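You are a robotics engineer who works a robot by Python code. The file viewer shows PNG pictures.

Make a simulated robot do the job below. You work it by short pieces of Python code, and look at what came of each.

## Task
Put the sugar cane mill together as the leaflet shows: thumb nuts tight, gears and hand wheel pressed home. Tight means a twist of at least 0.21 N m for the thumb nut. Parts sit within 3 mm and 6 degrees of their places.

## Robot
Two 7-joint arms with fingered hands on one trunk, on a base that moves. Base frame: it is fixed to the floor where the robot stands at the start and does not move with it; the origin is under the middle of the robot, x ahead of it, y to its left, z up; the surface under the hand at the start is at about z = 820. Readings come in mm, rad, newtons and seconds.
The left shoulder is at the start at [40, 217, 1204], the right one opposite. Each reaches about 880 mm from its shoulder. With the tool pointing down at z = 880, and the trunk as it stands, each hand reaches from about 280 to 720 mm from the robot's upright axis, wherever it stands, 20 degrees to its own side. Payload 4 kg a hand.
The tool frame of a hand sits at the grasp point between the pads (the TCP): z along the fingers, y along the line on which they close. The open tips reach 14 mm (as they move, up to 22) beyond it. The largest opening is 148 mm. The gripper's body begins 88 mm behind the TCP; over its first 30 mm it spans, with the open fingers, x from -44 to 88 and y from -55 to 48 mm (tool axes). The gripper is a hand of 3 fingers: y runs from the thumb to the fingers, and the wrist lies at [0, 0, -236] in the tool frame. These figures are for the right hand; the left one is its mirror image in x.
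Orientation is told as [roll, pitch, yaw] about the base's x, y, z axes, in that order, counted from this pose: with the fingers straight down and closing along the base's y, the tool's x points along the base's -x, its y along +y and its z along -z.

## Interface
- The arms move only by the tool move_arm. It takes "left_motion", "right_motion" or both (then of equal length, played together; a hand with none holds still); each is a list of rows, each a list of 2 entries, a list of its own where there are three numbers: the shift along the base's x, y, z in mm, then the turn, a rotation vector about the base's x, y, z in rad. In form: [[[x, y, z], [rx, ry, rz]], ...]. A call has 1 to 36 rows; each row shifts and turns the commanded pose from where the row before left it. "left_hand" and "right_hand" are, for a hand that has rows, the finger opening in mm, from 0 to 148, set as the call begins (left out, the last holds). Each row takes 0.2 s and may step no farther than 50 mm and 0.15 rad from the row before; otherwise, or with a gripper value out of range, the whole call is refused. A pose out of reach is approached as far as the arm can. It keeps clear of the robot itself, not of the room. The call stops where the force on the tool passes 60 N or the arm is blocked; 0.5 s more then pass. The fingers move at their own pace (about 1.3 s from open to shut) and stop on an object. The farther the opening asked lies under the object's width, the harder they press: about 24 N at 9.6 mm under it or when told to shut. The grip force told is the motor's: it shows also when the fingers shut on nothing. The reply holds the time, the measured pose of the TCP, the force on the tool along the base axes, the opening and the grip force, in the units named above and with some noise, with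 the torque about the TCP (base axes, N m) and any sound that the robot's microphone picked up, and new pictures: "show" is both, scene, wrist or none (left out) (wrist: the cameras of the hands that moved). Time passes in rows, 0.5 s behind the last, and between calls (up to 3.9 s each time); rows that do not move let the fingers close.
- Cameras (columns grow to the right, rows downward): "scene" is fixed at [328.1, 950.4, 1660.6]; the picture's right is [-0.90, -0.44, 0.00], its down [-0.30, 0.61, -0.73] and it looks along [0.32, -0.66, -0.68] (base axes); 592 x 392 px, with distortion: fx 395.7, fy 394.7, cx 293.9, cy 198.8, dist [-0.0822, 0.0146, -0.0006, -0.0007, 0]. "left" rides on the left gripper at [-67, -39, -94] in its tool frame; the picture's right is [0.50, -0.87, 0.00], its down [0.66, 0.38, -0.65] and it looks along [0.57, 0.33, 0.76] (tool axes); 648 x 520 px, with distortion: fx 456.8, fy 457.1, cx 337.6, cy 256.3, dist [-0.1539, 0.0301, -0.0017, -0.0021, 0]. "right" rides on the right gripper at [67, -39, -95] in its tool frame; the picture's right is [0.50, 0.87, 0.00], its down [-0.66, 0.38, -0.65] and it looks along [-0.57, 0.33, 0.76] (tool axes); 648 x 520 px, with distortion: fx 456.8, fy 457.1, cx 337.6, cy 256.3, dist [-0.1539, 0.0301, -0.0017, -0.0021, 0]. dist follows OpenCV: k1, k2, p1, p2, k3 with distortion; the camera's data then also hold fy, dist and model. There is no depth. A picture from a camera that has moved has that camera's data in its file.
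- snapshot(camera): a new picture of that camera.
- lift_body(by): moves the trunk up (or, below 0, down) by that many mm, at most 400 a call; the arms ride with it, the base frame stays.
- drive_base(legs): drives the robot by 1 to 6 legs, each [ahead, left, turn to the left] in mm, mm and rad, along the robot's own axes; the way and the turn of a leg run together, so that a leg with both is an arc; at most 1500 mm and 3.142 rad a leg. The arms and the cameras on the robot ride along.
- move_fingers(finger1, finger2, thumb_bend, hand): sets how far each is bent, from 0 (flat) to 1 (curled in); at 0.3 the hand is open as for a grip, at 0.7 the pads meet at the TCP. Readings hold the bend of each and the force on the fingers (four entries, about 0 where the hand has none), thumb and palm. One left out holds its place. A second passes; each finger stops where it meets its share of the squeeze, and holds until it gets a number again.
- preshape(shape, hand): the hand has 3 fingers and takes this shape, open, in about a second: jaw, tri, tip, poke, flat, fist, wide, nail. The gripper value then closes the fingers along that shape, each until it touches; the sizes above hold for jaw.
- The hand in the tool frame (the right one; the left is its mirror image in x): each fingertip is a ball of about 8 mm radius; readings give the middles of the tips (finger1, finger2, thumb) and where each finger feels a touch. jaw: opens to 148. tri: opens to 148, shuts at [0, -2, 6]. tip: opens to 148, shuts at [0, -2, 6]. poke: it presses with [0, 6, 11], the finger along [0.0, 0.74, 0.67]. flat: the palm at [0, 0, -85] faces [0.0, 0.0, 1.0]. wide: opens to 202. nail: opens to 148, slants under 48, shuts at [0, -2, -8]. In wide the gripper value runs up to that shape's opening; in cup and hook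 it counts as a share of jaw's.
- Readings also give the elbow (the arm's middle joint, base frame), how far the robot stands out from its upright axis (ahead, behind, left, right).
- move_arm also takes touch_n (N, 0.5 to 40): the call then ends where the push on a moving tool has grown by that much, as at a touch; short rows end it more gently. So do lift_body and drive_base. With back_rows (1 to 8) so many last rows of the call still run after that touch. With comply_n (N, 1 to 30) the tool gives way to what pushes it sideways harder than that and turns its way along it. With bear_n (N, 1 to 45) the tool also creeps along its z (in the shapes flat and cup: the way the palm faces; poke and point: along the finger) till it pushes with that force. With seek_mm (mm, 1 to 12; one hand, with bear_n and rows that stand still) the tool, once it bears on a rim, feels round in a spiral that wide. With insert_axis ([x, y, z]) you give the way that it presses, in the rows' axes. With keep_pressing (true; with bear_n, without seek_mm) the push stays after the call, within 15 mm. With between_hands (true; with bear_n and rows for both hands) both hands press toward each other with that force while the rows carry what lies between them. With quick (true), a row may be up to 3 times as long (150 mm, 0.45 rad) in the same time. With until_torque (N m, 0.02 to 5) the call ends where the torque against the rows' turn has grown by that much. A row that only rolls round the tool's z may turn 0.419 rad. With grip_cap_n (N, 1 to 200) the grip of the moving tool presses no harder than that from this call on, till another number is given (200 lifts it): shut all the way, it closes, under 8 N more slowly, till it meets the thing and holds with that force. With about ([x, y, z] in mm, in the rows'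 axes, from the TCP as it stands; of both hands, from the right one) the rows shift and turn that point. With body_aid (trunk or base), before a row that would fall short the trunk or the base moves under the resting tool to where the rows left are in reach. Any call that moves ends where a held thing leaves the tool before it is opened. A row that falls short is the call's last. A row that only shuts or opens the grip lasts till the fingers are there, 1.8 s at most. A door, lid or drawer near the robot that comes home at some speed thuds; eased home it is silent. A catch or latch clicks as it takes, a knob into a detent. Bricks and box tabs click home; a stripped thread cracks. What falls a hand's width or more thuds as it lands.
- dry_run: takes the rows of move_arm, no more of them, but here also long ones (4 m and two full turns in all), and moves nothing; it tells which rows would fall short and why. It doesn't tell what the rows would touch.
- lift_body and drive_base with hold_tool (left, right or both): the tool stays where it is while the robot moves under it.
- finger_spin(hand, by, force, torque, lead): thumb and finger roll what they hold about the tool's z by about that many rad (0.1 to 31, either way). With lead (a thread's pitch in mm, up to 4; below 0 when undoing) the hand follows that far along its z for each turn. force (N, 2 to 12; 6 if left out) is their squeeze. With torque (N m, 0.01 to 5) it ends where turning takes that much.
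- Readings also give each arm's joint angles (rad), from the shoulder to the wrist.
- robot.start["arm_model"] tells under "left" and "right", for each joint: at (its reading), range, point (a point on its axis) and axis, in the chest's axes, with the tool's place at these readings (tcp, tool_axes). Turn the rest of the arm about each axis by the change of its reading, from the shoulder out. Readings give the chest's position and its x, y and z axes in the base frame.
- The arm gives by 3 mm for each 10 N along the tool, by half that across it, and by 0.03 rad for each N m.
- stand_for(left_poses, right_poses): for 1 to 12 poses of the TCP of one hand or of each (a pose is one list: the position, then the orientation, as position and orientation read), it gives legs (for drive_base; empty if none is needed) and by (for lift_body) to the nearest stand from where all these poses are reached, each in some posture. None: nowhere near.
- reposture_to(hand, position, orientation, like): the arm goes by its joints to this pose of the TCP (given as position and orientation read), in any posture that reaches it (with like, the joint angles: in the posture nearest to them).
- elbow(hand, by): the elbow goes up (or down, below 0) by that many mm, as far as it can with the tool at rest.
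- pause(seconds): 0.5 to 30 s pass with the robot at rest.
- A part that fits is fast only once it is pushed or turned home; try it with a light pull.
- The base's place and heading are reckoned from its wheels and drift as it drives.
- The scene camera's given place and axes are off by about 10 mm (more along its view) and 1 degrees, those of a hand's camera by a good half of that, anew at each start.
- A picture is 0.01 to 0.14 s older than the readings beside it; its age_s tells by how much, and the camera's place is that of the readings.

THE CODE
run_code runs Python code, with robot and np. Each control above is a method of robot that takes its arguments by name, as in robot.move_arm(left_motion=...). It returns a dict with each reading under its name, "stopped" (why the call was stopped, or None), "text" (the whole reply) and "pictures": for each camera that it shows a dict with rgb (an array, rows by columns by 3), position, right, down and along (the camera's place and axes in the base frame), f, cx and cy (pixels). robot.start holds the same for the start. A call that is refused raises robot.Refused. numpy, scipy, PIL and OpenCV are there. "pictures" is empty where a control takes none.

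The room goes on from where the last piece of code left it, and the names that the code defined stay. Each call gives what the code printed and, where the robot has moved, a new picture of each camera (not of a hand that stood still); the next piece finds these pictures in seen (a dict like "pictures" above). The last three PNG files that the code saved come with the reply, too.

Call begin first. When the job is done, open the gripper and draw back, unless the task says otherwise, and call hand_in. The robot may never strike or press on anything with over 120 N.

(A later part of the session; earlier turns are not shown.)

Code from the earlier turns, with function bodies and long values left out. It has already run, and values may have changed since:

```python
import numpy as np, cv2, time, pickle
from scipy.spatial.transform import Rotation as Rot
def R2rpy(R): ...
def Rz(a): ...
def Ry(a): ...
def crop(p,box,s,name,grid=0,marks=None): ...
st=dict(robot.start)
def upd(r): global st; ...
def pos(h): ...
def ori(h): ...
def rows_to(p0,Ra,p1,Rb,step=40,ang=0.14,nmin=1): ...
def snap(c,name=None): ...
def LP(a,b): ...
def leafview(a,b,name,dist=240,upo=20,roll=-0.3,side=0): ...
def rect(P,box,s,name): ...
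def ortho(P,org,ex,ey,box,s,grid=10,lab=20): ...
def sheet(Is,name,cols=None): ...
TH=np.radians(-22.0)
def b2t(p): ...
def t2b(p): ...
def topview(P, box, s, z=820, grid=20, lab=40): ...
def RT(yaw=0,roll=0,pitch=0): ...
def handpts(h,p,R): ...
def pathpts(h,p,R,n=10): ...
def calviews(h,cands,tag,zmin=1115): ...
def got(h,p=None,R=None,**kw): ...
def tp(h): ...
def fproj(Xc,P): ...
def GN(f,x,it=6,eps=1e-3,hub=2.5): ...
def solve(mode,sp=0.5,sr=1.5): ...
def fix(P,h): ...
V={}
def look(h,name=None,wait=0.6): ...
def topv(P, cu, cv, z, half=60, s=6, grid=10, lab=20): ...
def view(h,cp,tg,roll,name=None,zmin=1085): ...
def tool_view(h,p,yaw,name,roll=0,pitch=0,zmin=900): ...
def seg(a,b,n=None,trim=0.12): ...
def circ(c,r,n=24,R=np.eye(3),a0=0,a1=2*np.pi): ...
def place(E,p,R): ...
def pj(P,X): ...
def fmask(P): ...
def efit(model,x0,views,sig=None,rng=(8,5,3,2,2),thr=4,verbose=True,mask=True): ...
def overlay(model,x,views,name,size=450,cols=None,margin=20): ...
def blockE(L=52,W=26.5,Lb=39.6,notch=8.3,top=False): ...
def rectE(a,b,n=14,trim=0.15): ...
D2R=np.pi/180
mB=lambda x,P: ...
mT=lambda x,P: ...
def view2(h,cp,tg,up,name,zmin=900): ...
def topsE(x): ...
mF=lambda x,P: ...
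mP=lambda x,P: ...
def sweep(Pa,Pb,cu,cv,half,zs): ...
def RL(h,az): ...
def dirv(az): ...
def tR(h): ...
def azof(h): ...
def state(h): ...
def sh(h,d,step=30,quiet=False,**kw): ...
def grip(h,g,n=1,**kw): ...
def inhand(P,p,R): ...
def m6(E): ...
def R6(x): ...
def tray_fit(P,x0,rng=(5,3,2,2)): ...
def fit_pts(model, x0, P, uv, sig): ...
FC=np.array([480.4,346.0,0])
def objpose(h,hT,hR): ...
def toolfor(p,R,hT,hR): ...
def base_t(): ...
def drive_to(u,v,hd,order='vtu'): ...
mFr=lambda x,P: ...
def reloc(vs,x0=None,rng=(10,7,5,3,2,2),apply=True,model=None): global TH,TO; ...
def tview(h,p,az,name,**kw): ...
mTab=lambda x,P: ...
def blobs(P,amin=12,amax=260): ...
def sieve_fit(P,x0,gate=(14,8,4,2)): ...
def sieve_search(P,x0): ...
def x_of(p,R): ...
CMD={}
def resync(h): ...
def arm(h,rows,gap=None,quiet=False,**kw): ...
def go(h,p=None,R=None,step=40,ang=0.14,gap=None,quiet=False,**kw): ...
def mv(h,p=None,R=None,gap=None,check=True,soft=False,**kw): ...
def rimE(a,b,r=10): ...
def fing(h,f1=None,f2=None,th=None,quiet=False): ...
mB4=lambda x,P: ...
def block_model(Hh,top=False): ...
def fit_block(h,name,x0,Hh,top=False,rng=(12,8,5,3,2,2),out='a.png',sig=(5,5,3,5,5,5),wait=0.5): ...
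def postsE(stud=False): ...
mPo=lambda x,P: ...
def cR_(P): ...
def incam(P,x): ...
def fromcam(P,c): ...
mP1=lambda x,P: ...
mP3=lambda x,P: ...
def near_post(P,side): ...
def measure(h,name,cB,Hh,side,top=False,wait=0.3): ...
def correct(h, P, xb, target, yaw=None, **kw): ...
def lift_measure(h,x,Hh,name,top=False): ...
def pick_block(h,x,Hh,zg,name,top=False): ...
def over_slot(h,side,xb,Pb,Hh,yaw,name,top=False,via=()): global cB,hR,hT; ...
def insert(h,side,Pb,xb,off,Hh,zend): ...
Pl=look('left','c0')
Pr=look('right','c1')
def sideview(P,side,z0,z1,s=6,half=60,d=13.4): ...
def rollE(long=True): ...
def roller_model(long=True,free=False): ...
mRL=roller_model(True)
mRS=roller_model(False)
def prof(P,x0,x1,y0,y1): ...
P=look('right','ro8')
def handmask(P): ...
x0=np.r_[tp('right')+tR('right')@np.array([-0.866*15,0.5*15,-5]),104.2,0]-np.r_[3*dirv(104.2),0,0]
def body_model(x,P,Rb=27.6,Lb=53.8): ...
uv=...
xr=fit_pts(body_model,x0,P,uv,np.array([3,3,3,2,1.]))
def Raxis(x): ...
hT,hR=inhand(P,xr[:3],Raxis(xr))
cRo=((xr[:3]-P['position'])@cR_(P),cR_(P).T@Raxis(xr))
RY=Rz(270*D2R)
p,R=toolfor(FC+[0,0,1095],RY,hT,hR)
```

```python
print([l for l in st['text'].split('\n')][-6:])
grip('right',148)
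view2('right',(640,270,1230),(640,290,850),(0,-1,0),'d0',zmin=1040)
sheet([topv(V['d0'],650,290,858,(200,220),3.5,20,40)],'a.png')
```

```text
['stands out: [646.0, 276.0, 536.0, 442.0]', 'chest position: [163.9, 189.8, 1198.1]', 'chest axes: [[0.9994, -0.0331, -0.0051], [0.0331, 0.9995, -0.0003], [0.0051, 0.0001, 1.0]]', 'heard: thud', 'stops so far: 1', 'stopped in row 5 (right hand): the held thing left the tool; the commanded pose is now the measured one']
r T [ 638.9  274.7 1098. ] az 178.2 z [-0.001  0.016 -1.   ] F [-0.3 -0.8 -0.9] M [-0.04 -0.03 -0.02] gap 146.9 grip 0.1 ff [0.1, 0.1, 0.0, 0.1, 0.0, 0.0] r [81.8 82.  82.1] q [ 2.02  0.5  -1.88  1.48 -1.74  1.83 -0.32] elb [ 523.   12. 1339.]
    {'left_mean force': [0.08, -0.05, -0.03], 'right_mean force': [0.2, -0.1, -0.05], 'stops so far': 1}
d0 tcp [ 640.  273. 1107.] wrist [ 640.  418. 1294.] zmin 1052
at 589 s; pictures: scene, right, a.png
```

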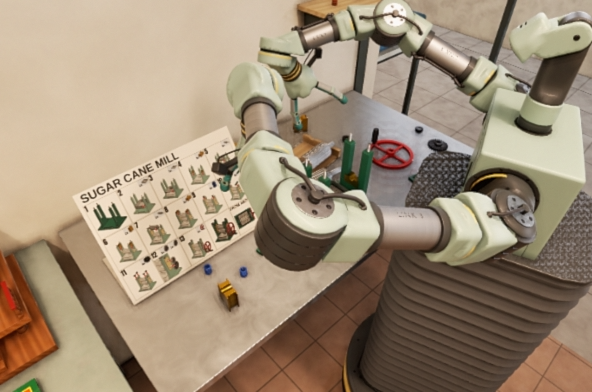

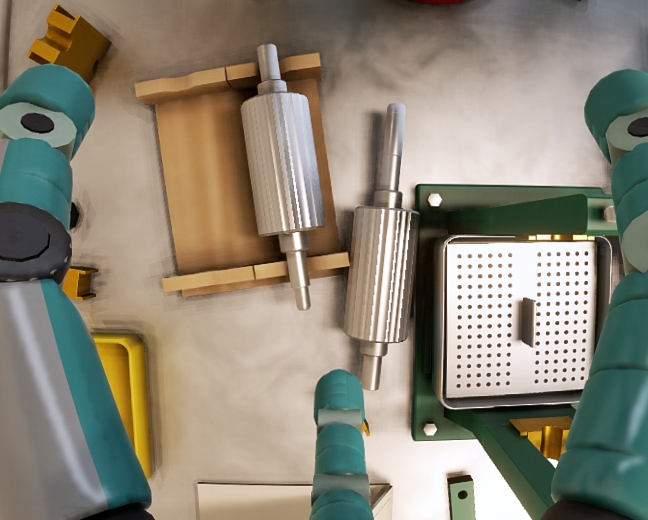

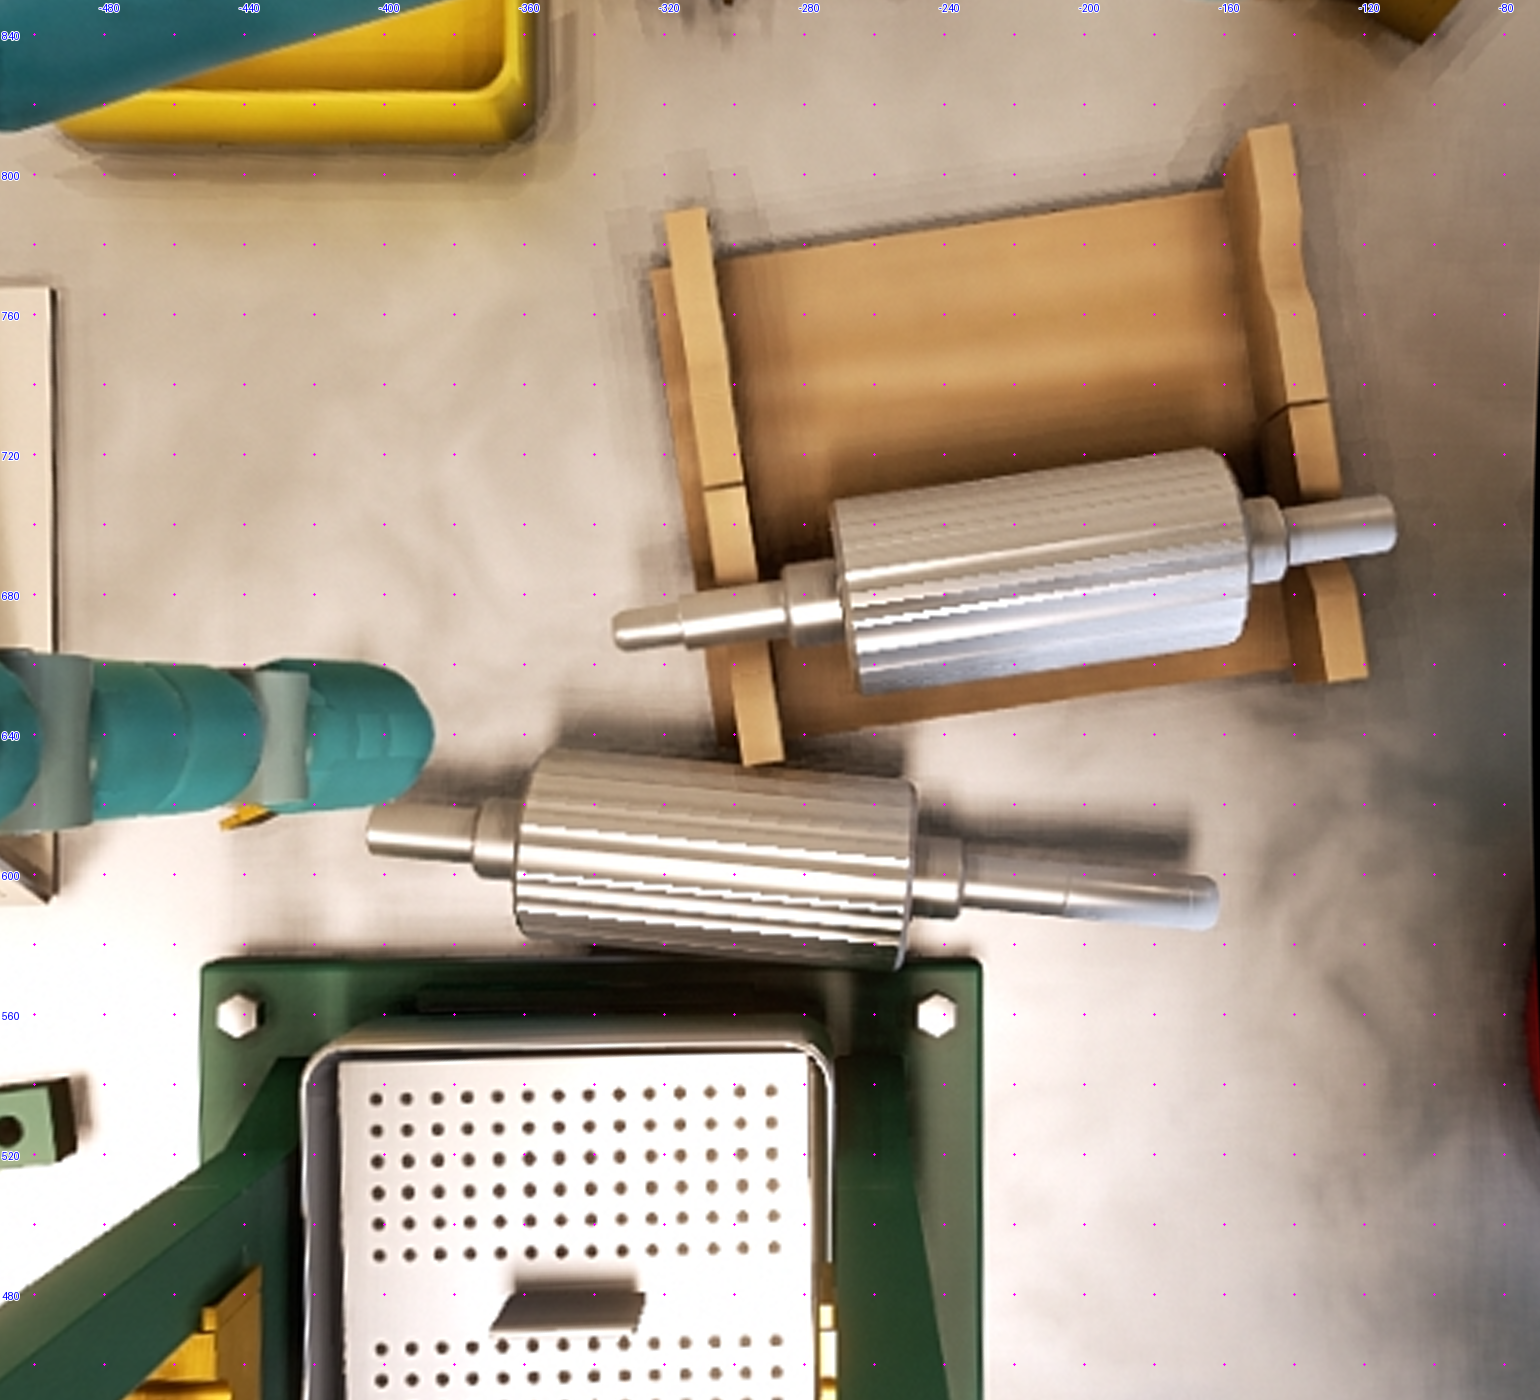

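```python
mv('right',[640,200,1100],RL('right',100)); Pa=look('right','d1')
mv('right',[615,305,1000],RT(85*D2R)); Pb=look('right','d2'); state('right')
xRL=efit(mRL,[604,304,847.6,-95,0],[V['d0'],Pa,Pb],sig=(6,6,.3,3,.05),rng=(8,5,3,2,2))
xRS=efit(mRS,[686,212,859,97.7,0],[V['d0']],sig=(6,6,.3,3,.05),rng=(8,5,3,2,2))
overlay(mRL,xRL,[V['d0'],Pa,Pb],'a.png',600);
```

```text
r T [ 615.6  303.9 1000.1] az 114.9 z [-0.004 -0.003 -1.   ] F [ 0.2  0.2 -0.2] M [-0.01  0.02  0.  ] gap 146.9 grip 0.0 ff [0.0, 0.0, 0.0, 0.0, 0.1, 0.0] r [81.8 82.  82.1] q [ 1.8   0.46 -1.81  1.58 -1.9   1.73  0.99] elb [ 547.   34. 1269.]
fit [602.74 303.96 847.77 -95.11  -0.05] n [104, 112, 71] med 0.52 sd [0.04 0.07 0.16 0.03 0.05]
fit [686.14 215.68 858.77  98.08  -0.01] n [120] med 0.27 sd [0.06 0.08 0.24 0.05 0.05]
at 593 s; pictures: scene, right, a.png
```

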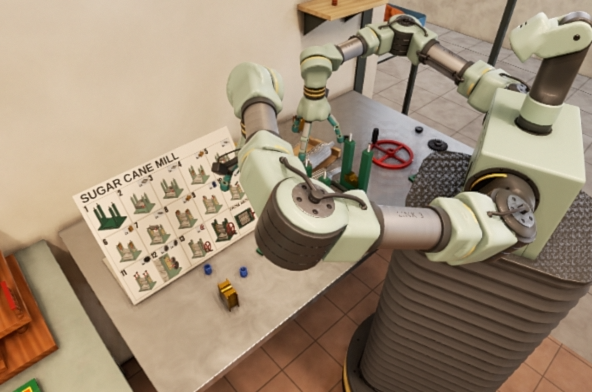

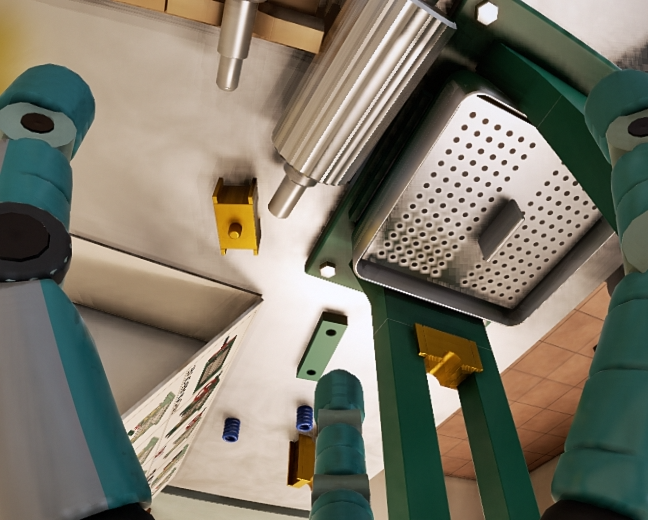

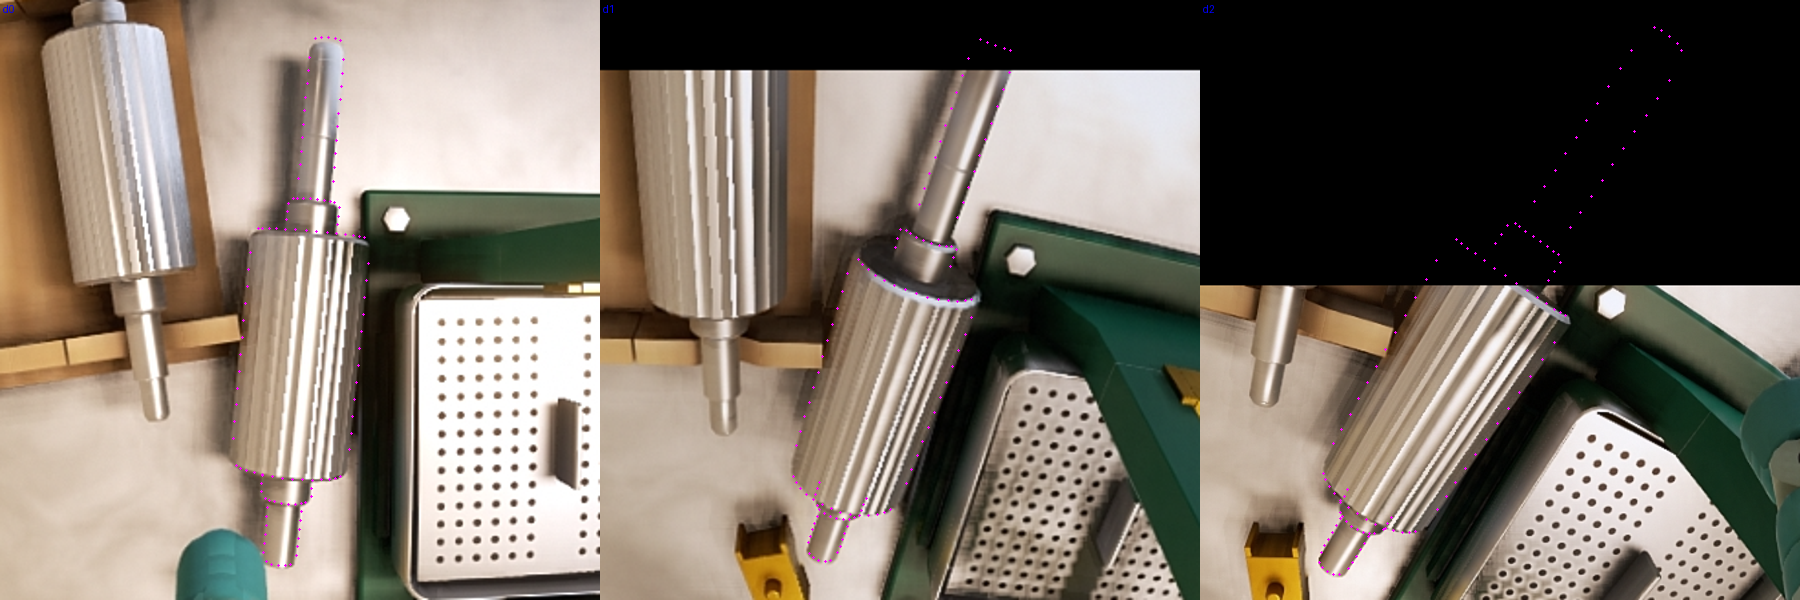

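```python
psi=xRL[3]+180; q=np.r_[xRL[:2],0]+115*dirv(xRL[3])+4.5*dirv(psi+90)
mv('right',[630,200,1000],RT(psi*D2R),gap=40)
mv('right',q+[0,0,885],step=25); state('right')
r=mv('right',q+[0,0,853],step=4,touch_n=3,soft=True); state('right')
if not r['stopped']:
    grip('right',0,3); r=upd(robot.pause(seconds=1)); state('right'); print(st['right_fingertips'],r.get('right_touch'))
```

```text
r T [589.9 189.2 886. ] az 115.0 z [ 0.003  0.002 -1.   ] F [-0.8 -0.4  0.3] M [0.03 0.01 0.02] gap 40.2 grip 0.1 ff [0.1, 0.0, 0.1, 0.0, 0.0, 0.0] r [27.8 27.5 28. ] q [ 1.61  0.77 -1.88  1.9  -2.09  1.54  1.12] elb [ 533.  -74. 1204.]
r T [587.6 188.6 852.5] az 115.0 z [ 0.001  0.002 -1.   ] F [ 0.4  0.1 -0.5] M [ 0.01 -0.01  0.02] gap 40.2 grip 0.0 ff [0.0, 0.0, 0.0, 0.0, 0.0, 0.0] r [27.8 27.5 28. ] q [ 1.54  0.76 -1.88  1.87 -2.13  1.49  1.15] elb [ 531.  -72. 1179.]
r T [588.  188.8 852.5] az 114.9 z [-0.001  0.002 -1.   ] F [ 0.4 -1.8 -0.3] M [ 0.01  0.01 -0.01] gap 17.9 grip 23.5 ff [18.7, 19.8, 0.0, 0.1, 28.4, 0.0] r [ 9.8  8.1 18. ] q [ 1.54  0.76 -1.88  1.87 -2.13  1.49  1.15] elb [ 531.  -72. 1179.]
    {'left_mean force': [0.0, 0.08, -0.13], 'right_mean force': [-0.37, 0.49, -0.12], 'right_touch': [[4.8, 2.7, 2.9], [-2.8, 2.3, 2.6], [-0.6, -13.6, 5.0]], 'stops so far': 1}
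r T [587.7 189.1 852.5] az 115.0 z [ 0.     0.002 -1.   ] F [-1.2 -0.7 -0.5] M [-0.02  0.    0.01] gap 17.3 grip 23.8 ff [17.9, 20.1, 0.1, 0.1, 30.3, 0.0] r [ 8.9  8.  18. ] q [ 1.54  0.76 -1.88  1.87 -2.13  1.49  1.15] elb [ 531.  -72. 1179.]
[[6.7, 5.9, 1.7], [-4.3, 6.7, 2.8], [0.2, -18.0, 6.2]] [[5.4, 1.9, 3.0], [-4.1, 1.5, 2.6], [0.6, -14.1, 4.9]]
at 602 s; pictures: scene, right
```

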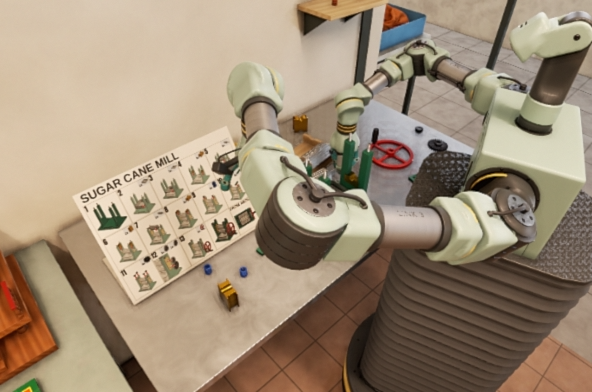

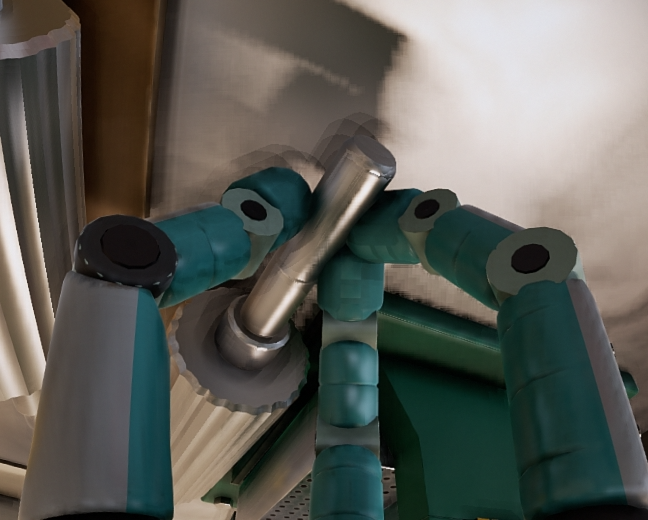

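```python
r=sh('right',60*dirv(-93.5),step=4,touch_n=14)
if not r['stopped']: r=sh('right',95*dirv(-92),step=5,touch_n=14)
```

```text
r T [585.1 130.5 852. ] az 115.0 z [ 0.     0.003 -1.   ] F [0.6 2.2 0. ] M [ 0.02  0.01 -0.01] gap 18.7 grip 24.0 ff [18.1, 19.3, 0.0, 0.0, 31.1, 0.0] r [ 8.9  8.  18.6] q [ 1.55  0.92 -1.91  1.95 -2.15  1.47  1.07] elb [ 507. -126. 1185.]
    {'right_touch': [[6.3, 2.0, 3.6], [-3.9, 1.9, 2.5], [0.3, -13.7, 5.6]], 'stops so far': 1}
r T [582.3  36.  852.9] az 115.0 z [ 0.     0.003 -1.   ] F [0.5 2.3 0.3] M [0.   0.02 0.04] gap 18.7 grip 23.7 ff [18.0, 19.3, 0.1, 0.1, 31.1, 0.0] r [ 8.9  8.  18.6] q [ 1.56  1.16 -1.94  1.99 -2.15  1.45  0.88] elb [ 459. -199. 1188.]
    {'right_touch': [[6.2, 1.8, 3.1], [-3.6, 1.6, 3.0], [0.1, -13.9, 5.6]], 'stops so far': 1}
at 610 s; pictures: scene, right
```

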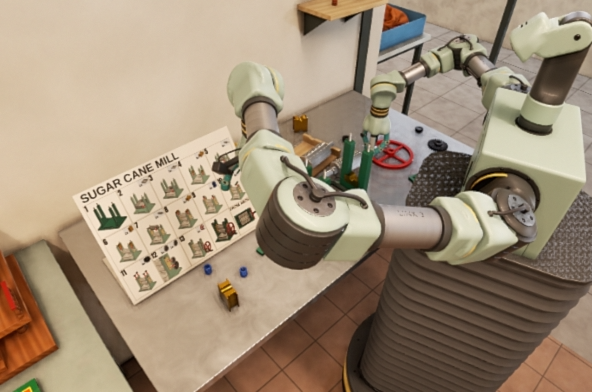

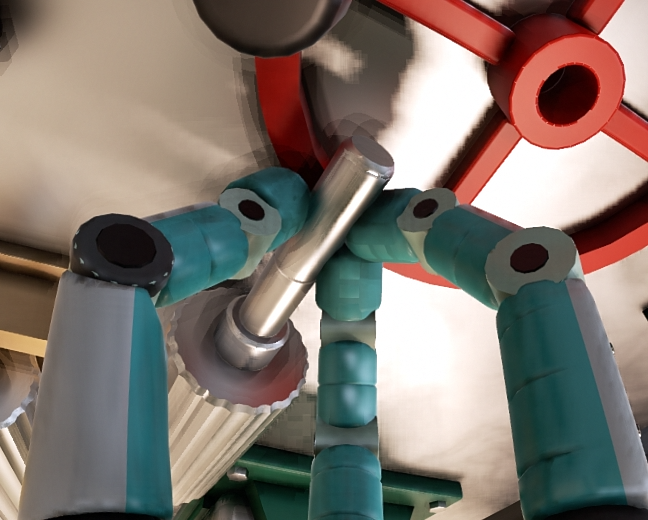

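```python
grip('right',26,4); upd(robot.pause(seconds=2)); state('right')
sh('right',[0,0,60],step=8)
mv('right',[600,60,1010],RL('right',95),gap=148); Pa=look('right','d3')
mv('right',[600,150,990],RT(87*D2R)); Pb=look('right','d4'); state('right')
xRL=efit(mRL,[596,150,847.6,-94.5,0],[Pa,Pb],sig=(6,6,.3,3,.05),rng=(12,8,5,3,2,2))
overlay(mRL,xRL,[Pa,Pb],'a.png',700);
```

```text
r T [581.8  34.9 853.5] az 115.0 z [ 0.     0.003 -1.   ] F [-0.6 -0.3 -0.1] M [-0.05 -0.02 -0.02] gap 24.1 grip 0.1 ff [0.2, 0.7, 0.1, 0.1, 0.2, 0.0] r [13.3 12.1 22.5] q [ 1.57  1.16 -1.94  1.99 -2.15  1.46  0.88] elb [ 456. -200. 1189.]
    {'left_mean force': [-0.12, -0.14, 0.05], 'right_mean force': [-0.3, 0.72, -0.28], 'right_touch': [None, [-9.3, 1.4, 3.9], None], 'stops so far': 1}
r T [581.8  34.9 853.5] az 115.0 z [ 0.     0.003 -1.   ] F [-1.4 -0.7  0.2] M [0.   0.02 0.01] gap 24.3 grip 0.2 ff [0.2, 0.8, 0.1, 0.0, 0.2, 0.0] r [13.3 12.1 22.5] q [ 1.57  1.16 -1.94  1.99 -2.15  1.46  0.88] elb [ 456. -200. 1189.]
r T [582.9  34.7 913. ] az 115.0 z [ 0.002  0.003 -1.   ] F [-0.4 -0.8 -0.9] M [ 0.01 -0.01 -0.01] gap 25.5 grip 0.0 ff [0.0, 0.0, 0.0, 0.0, 0.0, 0.1] r [20.7 21.6 21.1] q [ 1.7   1.19 -1.91  2.04 -2.11  1.6   0.81] elb [ 449. -206. 1216.]
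    {'stops so far': 1}
r T [602.  150.8 990.5] az 117.0 z [-0.002  0.003 -1.   ] F [-0.4  0.6 -0.2] M [ 0.    0.02 -0.02] gap 146.3 grip 0.1 ff [0.0, 0.1, 0.0, 0.0, 0.0, 0.0] r [82.3 82.  82.1] q [ 1.81  0.88 -1.81  1.92 -2.    1.76  0.87] elb [ 509. -118. 1253.]
fit [597.55 150.54 847.32 -94.14  -0.  ] n [106, 68] med 0.51 sd [0.04 0.11 0.17 0.03 0.04]
at 620 s; pictures: scene, right, a.png
```

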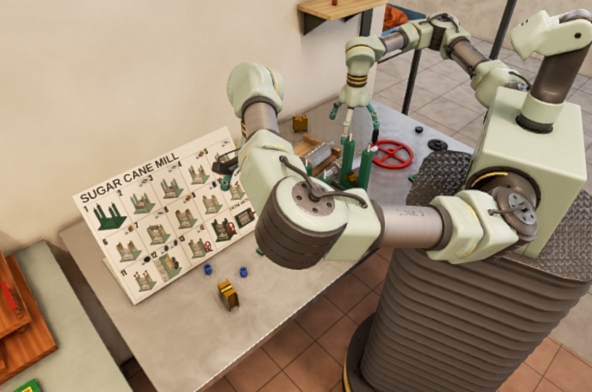

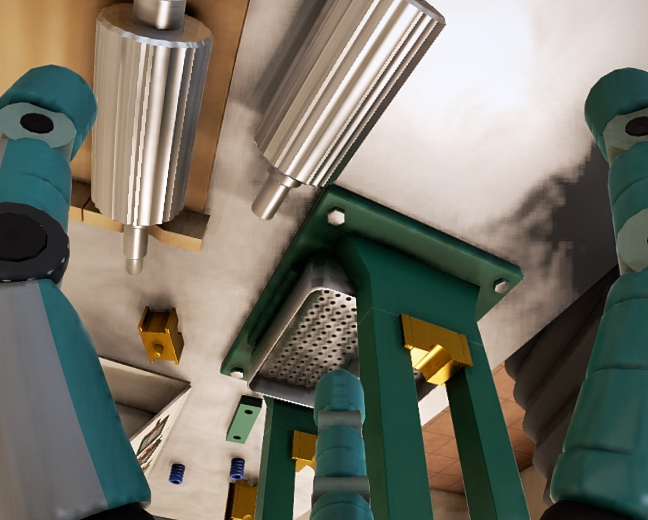

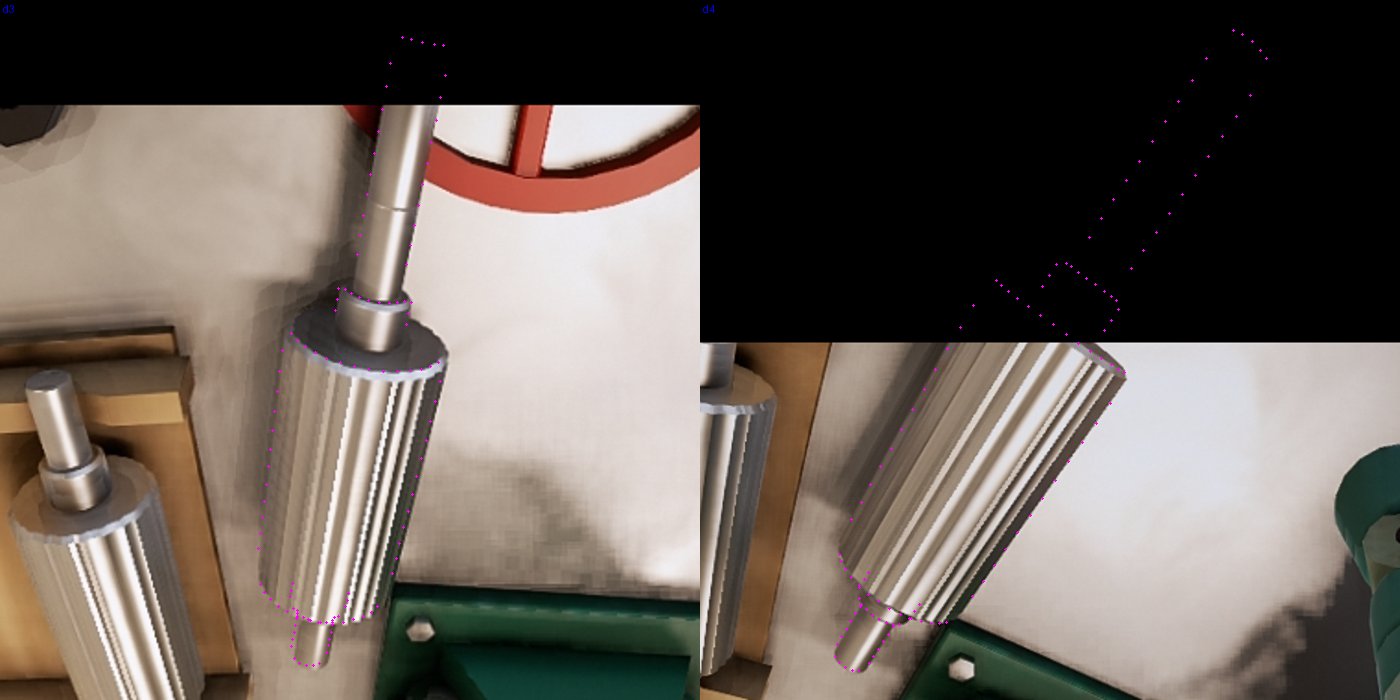

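```python
psi=xRL[3]+180; q=np.r_[xRL[:2],0]+3.5*dirv(xRL[3])+21*dirv(psi+90)
mv('right',q+[0,0,960],RT(psi*D2R),gap=90); fing('right',0.56,0.56,0.40,quiet=True); upd(robot.pause(seconds=0.7))
mv('right',q+[0,0,890],step=20); state('right')
r=mv('right',q+[0,0,839],step=3,touch_n=3,soft=True); state('right')
if not r['stopped']:
    sh('right',-7*dirv(psi+90),step=1.5)
    fing('right',th=0.62); r=upd(robot.pause(seconds=1)); state('right'); print(st['right_fingertips'],r.get('right_touch'))
```

```text
r T [576.5 148.6 890. ] az 116.0 z [-0.004  0.002 -1.   ] F [-0.  -1.3  0.5] M [ 0.01 -0.03 -0.02] gap 70.6 grip 0.1 ff [0.1, 0.0, 0.0, 0.0, 0.0, 0.0] r [35.  34.2 62.6] q [ 1.58  0.89 -1.84  1.99 -2.14  1.58  1.07] elb [ 516. -116. 1196.]
r T [575.3 149.9 838.3] az 116.0 z [-0.004  0.004 -1.   ] F [-0.1  0.6 -0.3] M [ 0.02  0.03 -0.01] gap 70.6 grip 0.0 ff [0.0, 0.1, 0.1, 0.0, 0.0, 0.0] r [35.  34.2 62.6] q [ 1.46  0.87 -1.85  1.94 -2.21  1.49  1.1 ] elb [ 514. -114. 1168.]
r T [583.7 148.6 838.3] az 116.0 z [-0.004  0.004 -1.   ] F [-2.3 -0.2 -0.5] M [-0.   -0.02 -0.02] gap 70.7 grip 0.7 ff [0.3, 0.8, 0.1, 0.0, 0.0, 0.0] r [34.1 34.7 62.6] q [ 1.46  0.87 -1.85  1.91 -2.2   1.49  1.08] elb [ 518. -112. 1169.]
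    {'right_touch': [[30.8, 12.1, 3.0], [-31.2, 12.3, 2.5], None], 'stops so far': 1}
r T [584.2 149.7 838.1] az 116.0 z [-0.001  0.004 -1.   ] F [1.6 1.4 0.1] M [-0.06 -0.08  0.03] gap 50.6 grip 16.9 ff [7.6, 8.7, 0.0, 0.0, 17.6, 0.0] r [35.2 35.1 39.6] q [ 1.46  0.87 -1.85  1.91 -2.2   1.49  1.08] elb [ 518. -112. 1169.]
   bend [0.55, 0.55, 0.56] tips [[30.1, 18.2, 5.6], [-29.1, 19.6, 5.7], [0.7, -39.6, 9.3]] [[32.7, 14.5, 1.1], [-31.2, 15.2, 1.6], [0.1, -37.3, -2.9]]
r T [583.8 149.6 837.8] az 116.0 z [-0.001  0.002 -1.   ] F [3.2 0.3 0.8] M [-0.06 -0.08  0.03] gap 50.4 grip 17.0 ff [7.5, 8.7, 0.0, 0.0, 17.8, 0.0] r [35.2 35.1 39.6] q [ 1.46  0.87 -1.85  1.91 -2.2   1.49  1.08] elb [ 514. -108. 1166.]
[[30.1, 18.2, 5.6], [-29.1, 19.6, 5.7], [0.7, -39.6, 9.3]] [[32.3, 15.6, 0.9], [-30.5, 14.7, 2.3], [-0.1, -38.3, -1.0]]
at 632 s; pictures: scene, right
```

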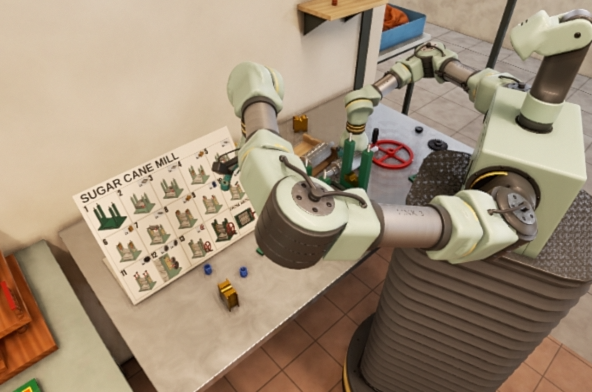

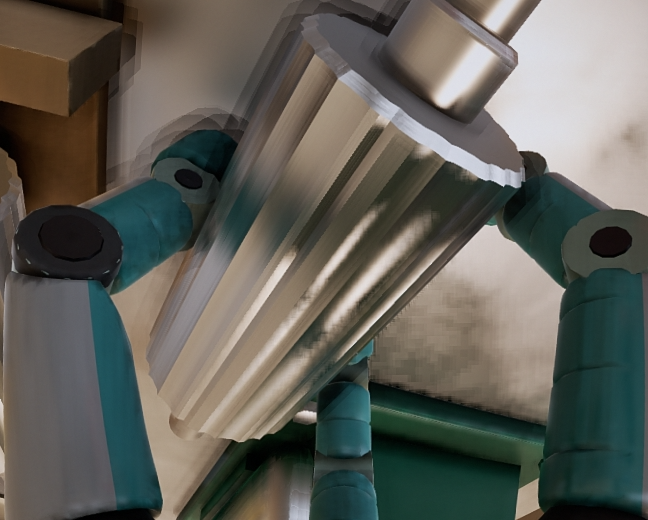

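```python
fing('right',th=0.68); r=upd(robot.pause(seconds=1)); state('right')
Pa=look('right','d5',0)
sh('right',[0,0,15],step=3); Pb=look('right','d6',0.5)
def imshift(Pa,Pb,boxes):
    out=[]
    for x0,y0,x1,y1 in boxes:
        a=cv2.cvtColor(Pa['rgb'],cv2.COLOR_RGB2GRAY).astype(np.float32); b=cv2.cvtColor(Pb['rgb'],cv2.COLOR_RGB2GRAY).astype(np.float32)
        ga=cv2.GaussianBlur(np.abs(cv2.Laplacian(cv2.GaussianBlur(a,(0,0),1),cv2.CV_32F)),(0,0),1); gb=cv2.GaussianBlur(np.abs(cv2.Laplacian(cv2.GaussianBlur(b,(0,0),1),cv2.CV_32F)),(0,0),1)
        m=14; c=cv2.matchTemplate(gb[y0-m:y1+m,x0-m:x1+m],ga[y0:y1,x0:x1],cv2.TM_CCOEFF_NORMED); j,i=np.unravel_index(c.argmax(),c.shape); out.append((int(i-m),int(j-m),round(float(c.max()),2)))
    return out
BX=[(300,20,520,190),(150,340,300,450)]
print(imshift(Pa,Pb,BX))
for k in range(2):
    for d in([-30,0,0],[30,0,0],[0,-20,25],[0,20,-25]): sh('right',d,step=16,quiet=True)
    Pc=look('right','d7',0); state('right'); print(imshift(Pb,Pc,BX),st['right_fingertips'])
```

```text
r T [582.6 148.9 838.8] az 115.9 z [ 0.003  0.004 -1.   ] F [-1.5 -0.2 -0.1] M [-0.05 -0.28 -0.02] gap 50.9 grip 24.5 ff [10.0, 10.0, 0.0, 0.0, 28.7, 0.0] r [35.2 36.1 39.8] q [ 1.46  0.87 -1.85  1.92 -2.2   1.49  1.09] elb [ 517. -112. 1167.]
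   bend [0.55, 0.55, 0.59] tips [[30.1, 18.2, 5.6], [-30.6, 19.1, 6.5], [-0.3, -39.8, 11.2]] [[30.9, 14.7, 2.0], [-32.3, 14.4, 1.8], [0.3, -40.2, 4.8]]
r T [582.4 148.9 838.7] az 116.0 z [ 0.007  0.003 -1.   ] F [-2.5  0.2  2.1] M [-0.01 -0.32  0.  ] gap 51.0 grip 25.0 ff [10.6, 10.4, 0.1, 0.0, 29.8, 0.1] r [35.2 35.7 39.8] q [ 1.46  0.87 -1.85  1.92 -2.21  1.49  1.09] elb [ 517. -112. 1167.]
r T [583.  146.8 853. ] az 116.0 z [-0.004 -0.004 -1.   ] F [  0.3  -0.5 -10.2] M [-0.01  0.11 -0.01] gap 51.6 grip 19.0 ff [10.0, 9.9, 0.0, 0.0, 18.2, 0.0] r [35.4 34.7 41.1] q [ 1.5   0.87 -1.84  1.93 -2.18  1.53  1.07] elb [ 514. -114. 1176.]
    {'right_touch': [[31.7, 14.0, 2.3], [-30.7, 14.1, 2.1], [-0.3, -39.3, -3.6]], 'stops so far': 1}
[(-6, -4, 0.89), (-3, -3, 0.79)]
r T [582.7 147.3 853.3] az 115.8 z [-0.001 -0.002 -1.   ] F [  0.3   0.  -10.9] M [0.   0.1  0.01] gap 51.6 grip 18.8 ff [10.0, 9.9, 0.0, 0.1, 18.2, 0.0] r [35.4 34.7 41.1] q [ 1.49  0.87 -1.84  1.93 -2.19  1.52  1.08] elb [ 513. -112. 1175.]
[(0, 0, 0.99), (0, 0, 0.99)] [[30.5, 17.9, 6.1], [-30.2, 17.1, 6.1], [-0.7, -41.1, 11.4]]
r T [584.1 149.4 853.7] az 115.8 z [-0.001 -0.002 -1.   ] F [ -0.1   0.5 -11.5] M [-0.02  0.15  0.02] gap 51.3 grip 19.3 ff [10.0, 10.0, 0.0, 0.1, 18.4, 0.0] r [35.4 34.7 41.1] q [ 1.52  0.87 -1.87  1.93 -2.17  1.5   1.08] elb [ 514. -110. 1180.]
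[(0, 0, 0.98), (0, 0, 0.98)] [[30.5, 17.9, 6.1], [-30.2, 17.1, 6.1], [-0.7, -41.1, 11.4]]
at 644 s; pictures: scene, right
```

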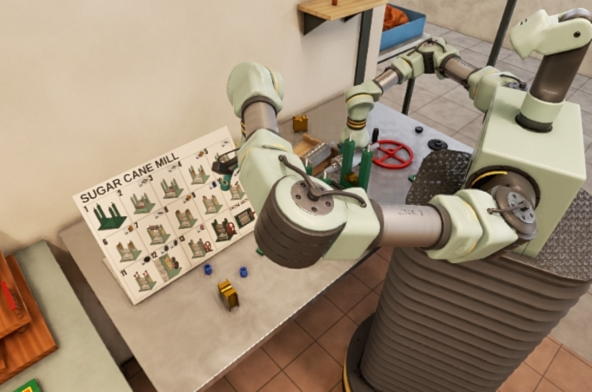

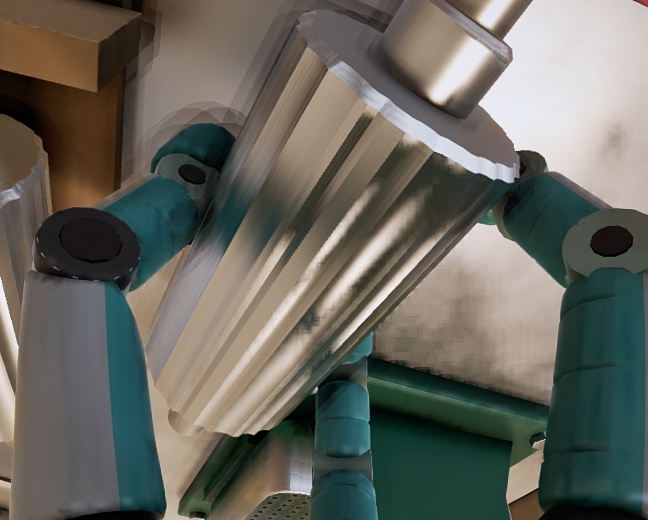

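```python
P=Pc
x0=np.r_[tp('right')-11*dirv(psi+90)-3.5*dirv(psi-180)+[0,0,9],psi-180,0]
def held_model(x,P):
    a=np.array([np.cos(x[3]*D2R)*np.cos(x[4]*D2R),np.sin(x[3]*D2R)*np.cos(x[4]*D2R),np.sin(x[4]*D2R)]); c=np.array(x[:3]); d=P['position']-c; s=d@a; w=d-s*a; D=np.linalg.norm(w); w/=D; n=np.cross(a,w); E=[]; g=np.sign(s)
    for x0_,x1_,r,k in[(-53,53,27.6,40),(g*57,g*69,12,12),(g*74,g*84,8,8)]:
        for sg in(1,-1):
            o=r*(r/D*w+sg*np.sqrt(1-(r/D)**2)*n); E.append(seg(c+x0_*a+o,c+x1_*a+o,k,0.04))
    Rc=np.array([w,n,a]).T
    for xx,r,k in[(g*53.6,27.4,40),(-g*53.6,27.4,30),(g*69.6,12,20),(g*54.8,12,20)]: E.append(circ(c+xx*a,r,k,Rc,-1.2,1.2))
    return np.vstack(E)
print(x0); crop(P,(100,0,600,460),2.4,'a.png',grid=20,marks=pj(P,held_model(x0,P)[:,:3]));
```

```text
[595.301 152.087 862.7   -94.144   0.   ]
at 644 s; pictures: a.png
```

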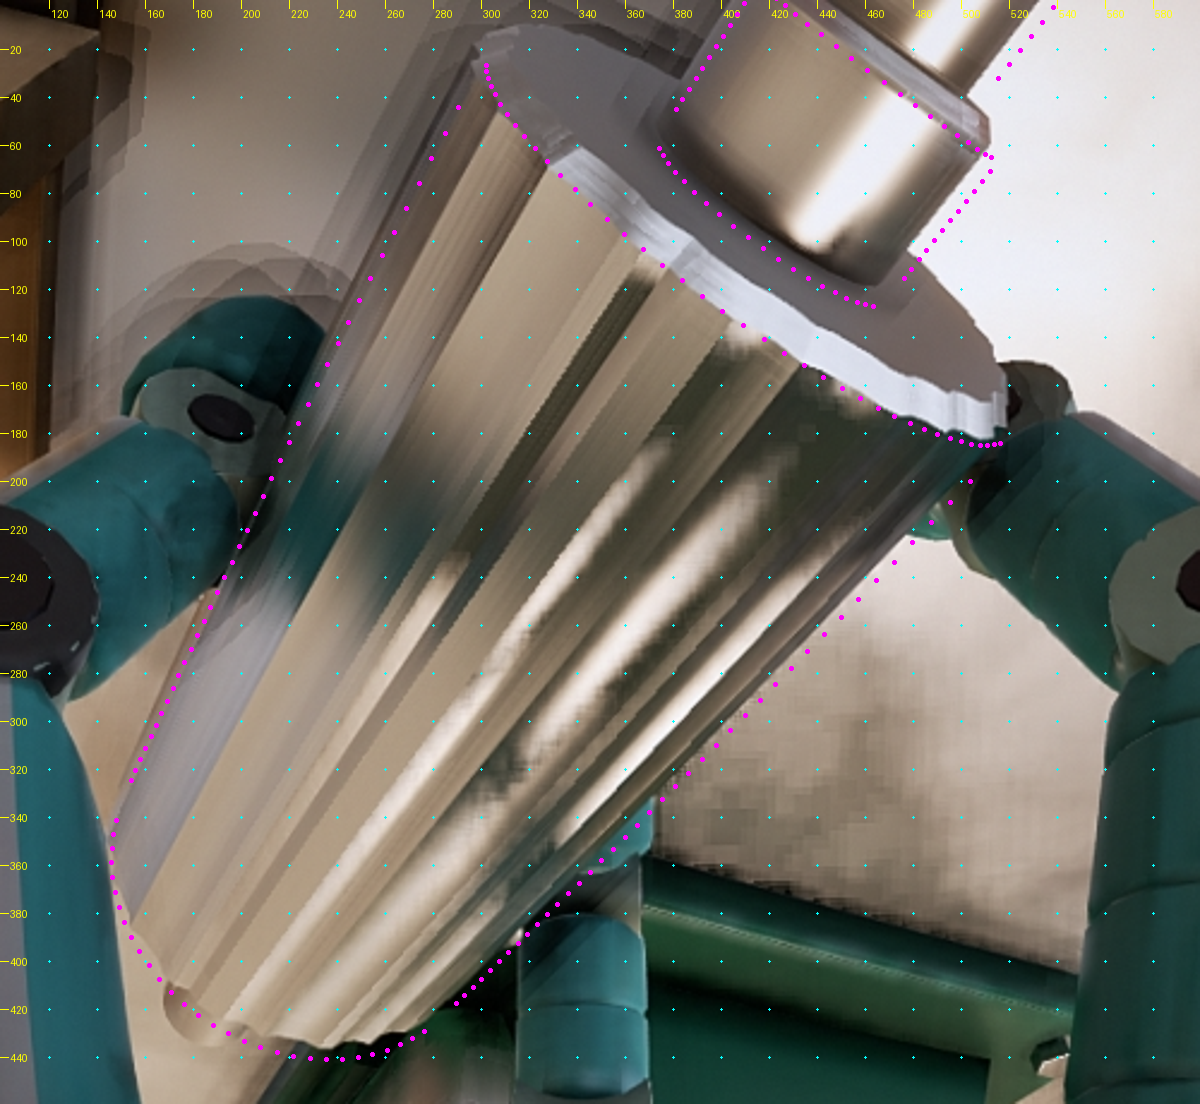

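```python
xr=efit(held_model,x0+[0.6,-1,0,0,0],[P],sig=(3,3,3,2,2),rng=(6,4,3,2,2),mask=False)
crop(P,(100,0,600,460),2.0,'a.png',marks=pj(P,held_model(xr,P)[:,:3]))
hT,hR=inhand(P,xr[:3],Raxis(xr)); cRo=((xr[:3]-P['position'])@cR_(P),cR_(P).T@Raxis(xr)); print(hT)
def RYt(t): return Ry(t*D2R)@RY
p,R=toolfor([575,150,912],RY,hT,hR); mv('right',p,R,step=8)
p,R=toolfor([575,150,912],RYt(33),hT,hR); print(p,R2rpy(Rz(-TH)@R),(p-236*(Rz(TH).T@R)[:,2])); mv('right',p,R,step=8,ang=0.05); state('right')
Pd=look('right','d8',1.0); print(imshift(Pc,Pd,BX),st['right_fingertips'])
rows=[]; p0,Ra=pos('right'),ori('right')
for q in([590,200,1100],FC+[0,0,1100],FC+[0,0,924]):
    p,R=toolfor(q,RYt(33),hT,hR); rows+=rows_to(p0,Ra,t2b(p),R,step=45); p0,Ra=t2b(p),R
print(robot.dry_run(right_motion=rows)['text'])
```

```text
fit [596.31 151.19 862.4  -93.62   0.86] n [174] med 0.52 sd [0.03 0.03 0.04 0.03 0.04]
[ -2.66  -12.066  -8.716]
[560.094 147.567 911.263] [ 0.577 -0.006  1.556] [ 688.82   144.479 1109.041]
r T [561.4 148.  912.4] az 115.1 z [-0.544  0.009 -0.839] F [ -0.9   0.5 -11.8] M [-0.    0.16 -0.01] gap 51.8 grip 19.2 ff [8.9, 8.7, 0.0, 0.0, 21.7, 0.0] r [33.2 33.8 42.7] q [ 1.57  0.77 -1.88  1.49 -1.65  1.89  0.4 ] elb [ 531.  -76. 1195.]
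[(-7, -4, 0.7), (-5, -1, 0.4)] [[29.0, 16.1, 5.6], [-29.4, 16.7, 6.5], [-0.4, -42.7, 12.4]]
every row is in reach
right fingertips at the last pose, as now bent (base frame): [[533.0, 123.0, 927.0], [556.0, 177.0, 927.0], [587.0, 131.0, 889.0]]
at 650 s; pictures: scene, right, a.png
```

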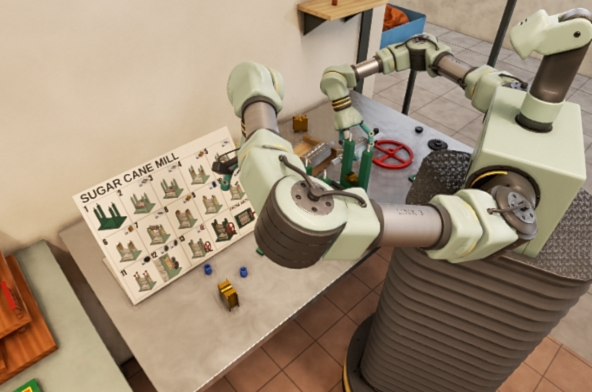

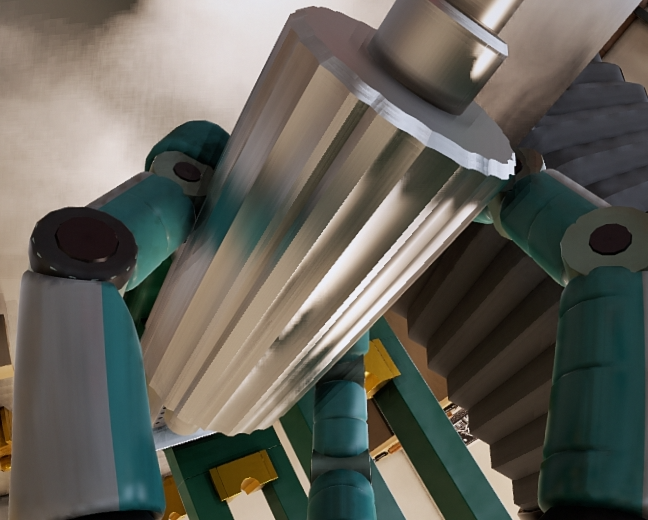

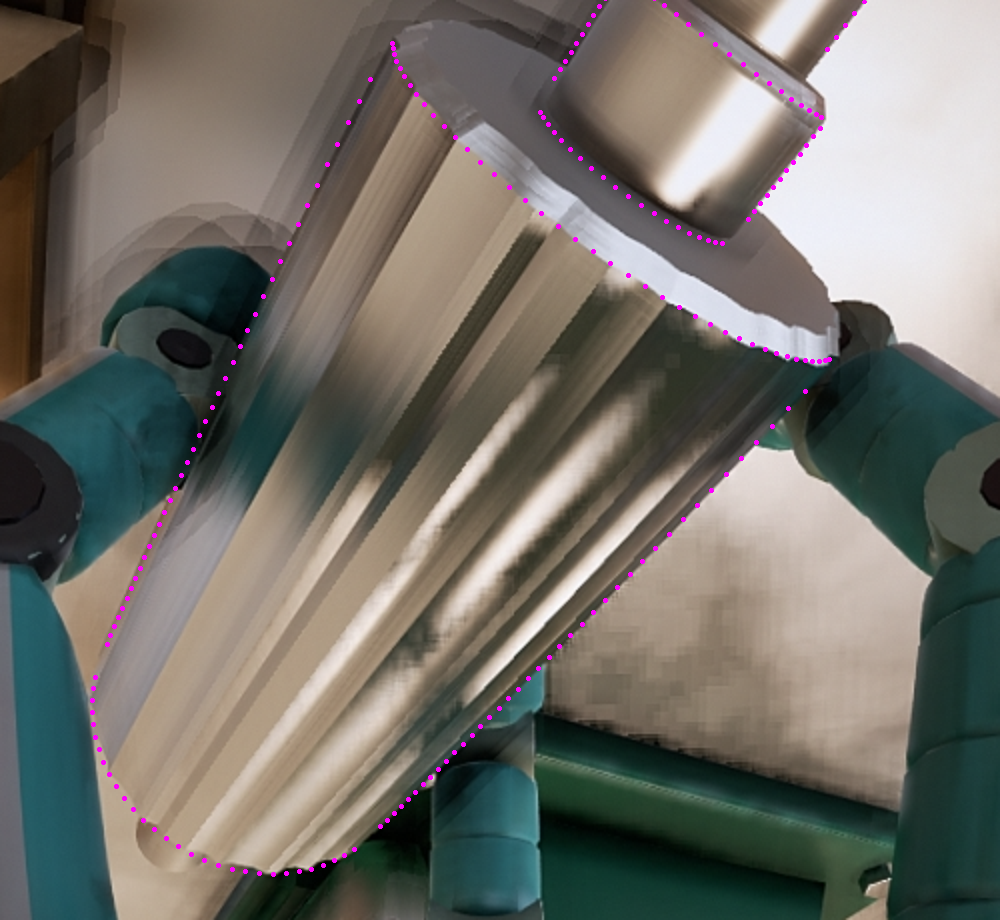

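```python
def smooth(h,p,R=None,vmax=10,amax=0.06,**kw):
    p0,Ra=CMD[h]; R=Ra if R is None else R; d=t2b(p)-p0; w=Rot.from_matrix(R@Ra.T).as_rotvec()
    n=int(min(36,max(3,np.ceil(max(np.linalg.norm(d)/vmax,np.linalg.norm(w)/amax)*1.35)+1)))
    f=np.minimum(1,np.minimum(np.arange(n)+.5,n-np.arange(n)-.5)/(0.25*n)); f/=f.sum()
    rows=[[list(map(float,d*k)),list(map(float,w*k))] for k in f]
    if np.linalg.norm(d)>25 or np.linalg.norm(w)>0.1:
        t=robot.dry_run(**{h+'_motion':rows})['text']
        if 'every row' not in t: raise RuntimeError(t)
    r=arm(h,rows,quiet=True,**kw)
    if r['stopped'] and 'touch_n' not in kw: state(h); raise RuntimeError(r['stopped'])
    return r
def roller_now(name,wait=0):
    P=look('right',name,wait); x=axis_x(P['position']+cR_(P)@cRo[0],cR_(P)@cRo[1])
    x=efit(held_model,x,[P],sig=(3,3,3,2,2),rng=(8,5,3,2,2),mask=False,verbose=False)
    c=((x[:3]-P['position'])@cR_(P),cR_(P).T@Raxis(x)); print('roller',x.round(2),'in-cam shift',(c[0]-cRo[0]).round(2),'ff',st['right_finger forces'])
    return P,x,c
P,xr,c=roller_now('d9'); cRo=c
Rt=tR('right'); hT=(xr[:3]-tp('right'))@Rt
# keep the hand's lean, take out yaw and pitch of the roller
def level(xr): return RY@Raxis(xr).T
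RH=Rz(TH)@level(xr)@Rt
def tcp_for(q): return np.array(q,float)-(Rz(TH).T@RH)@hT
for q,n in(([578,200,932],'e0'),([578,346,932],'e1'),([578,346,1078],'e2')):
    smooth('right',tcp_for(q),RH); P,xr,c=roller_now(n)
    if np.linalg.norm(c[0]-cRo[0])>2: raise RuntimeError('slip')
state('right')
```

```text
Traceback (most recent call last):
  File "code99", line 18, in <module>
    P,xr,c=roller_now('d9'); cRo=c
           ~~~~~~~~~~^^^^^^
  File "code99", line 14, in roller_now
    P=look('right',name,wait); x=axis_x(P['position']+cR_(P)@cRo[0],cR_(P)@cRo[1])
                                 ^^^^^^
NameError: name 'axis_x' is not defined
at 650 s; pictures: none, as the robot has not moved
```

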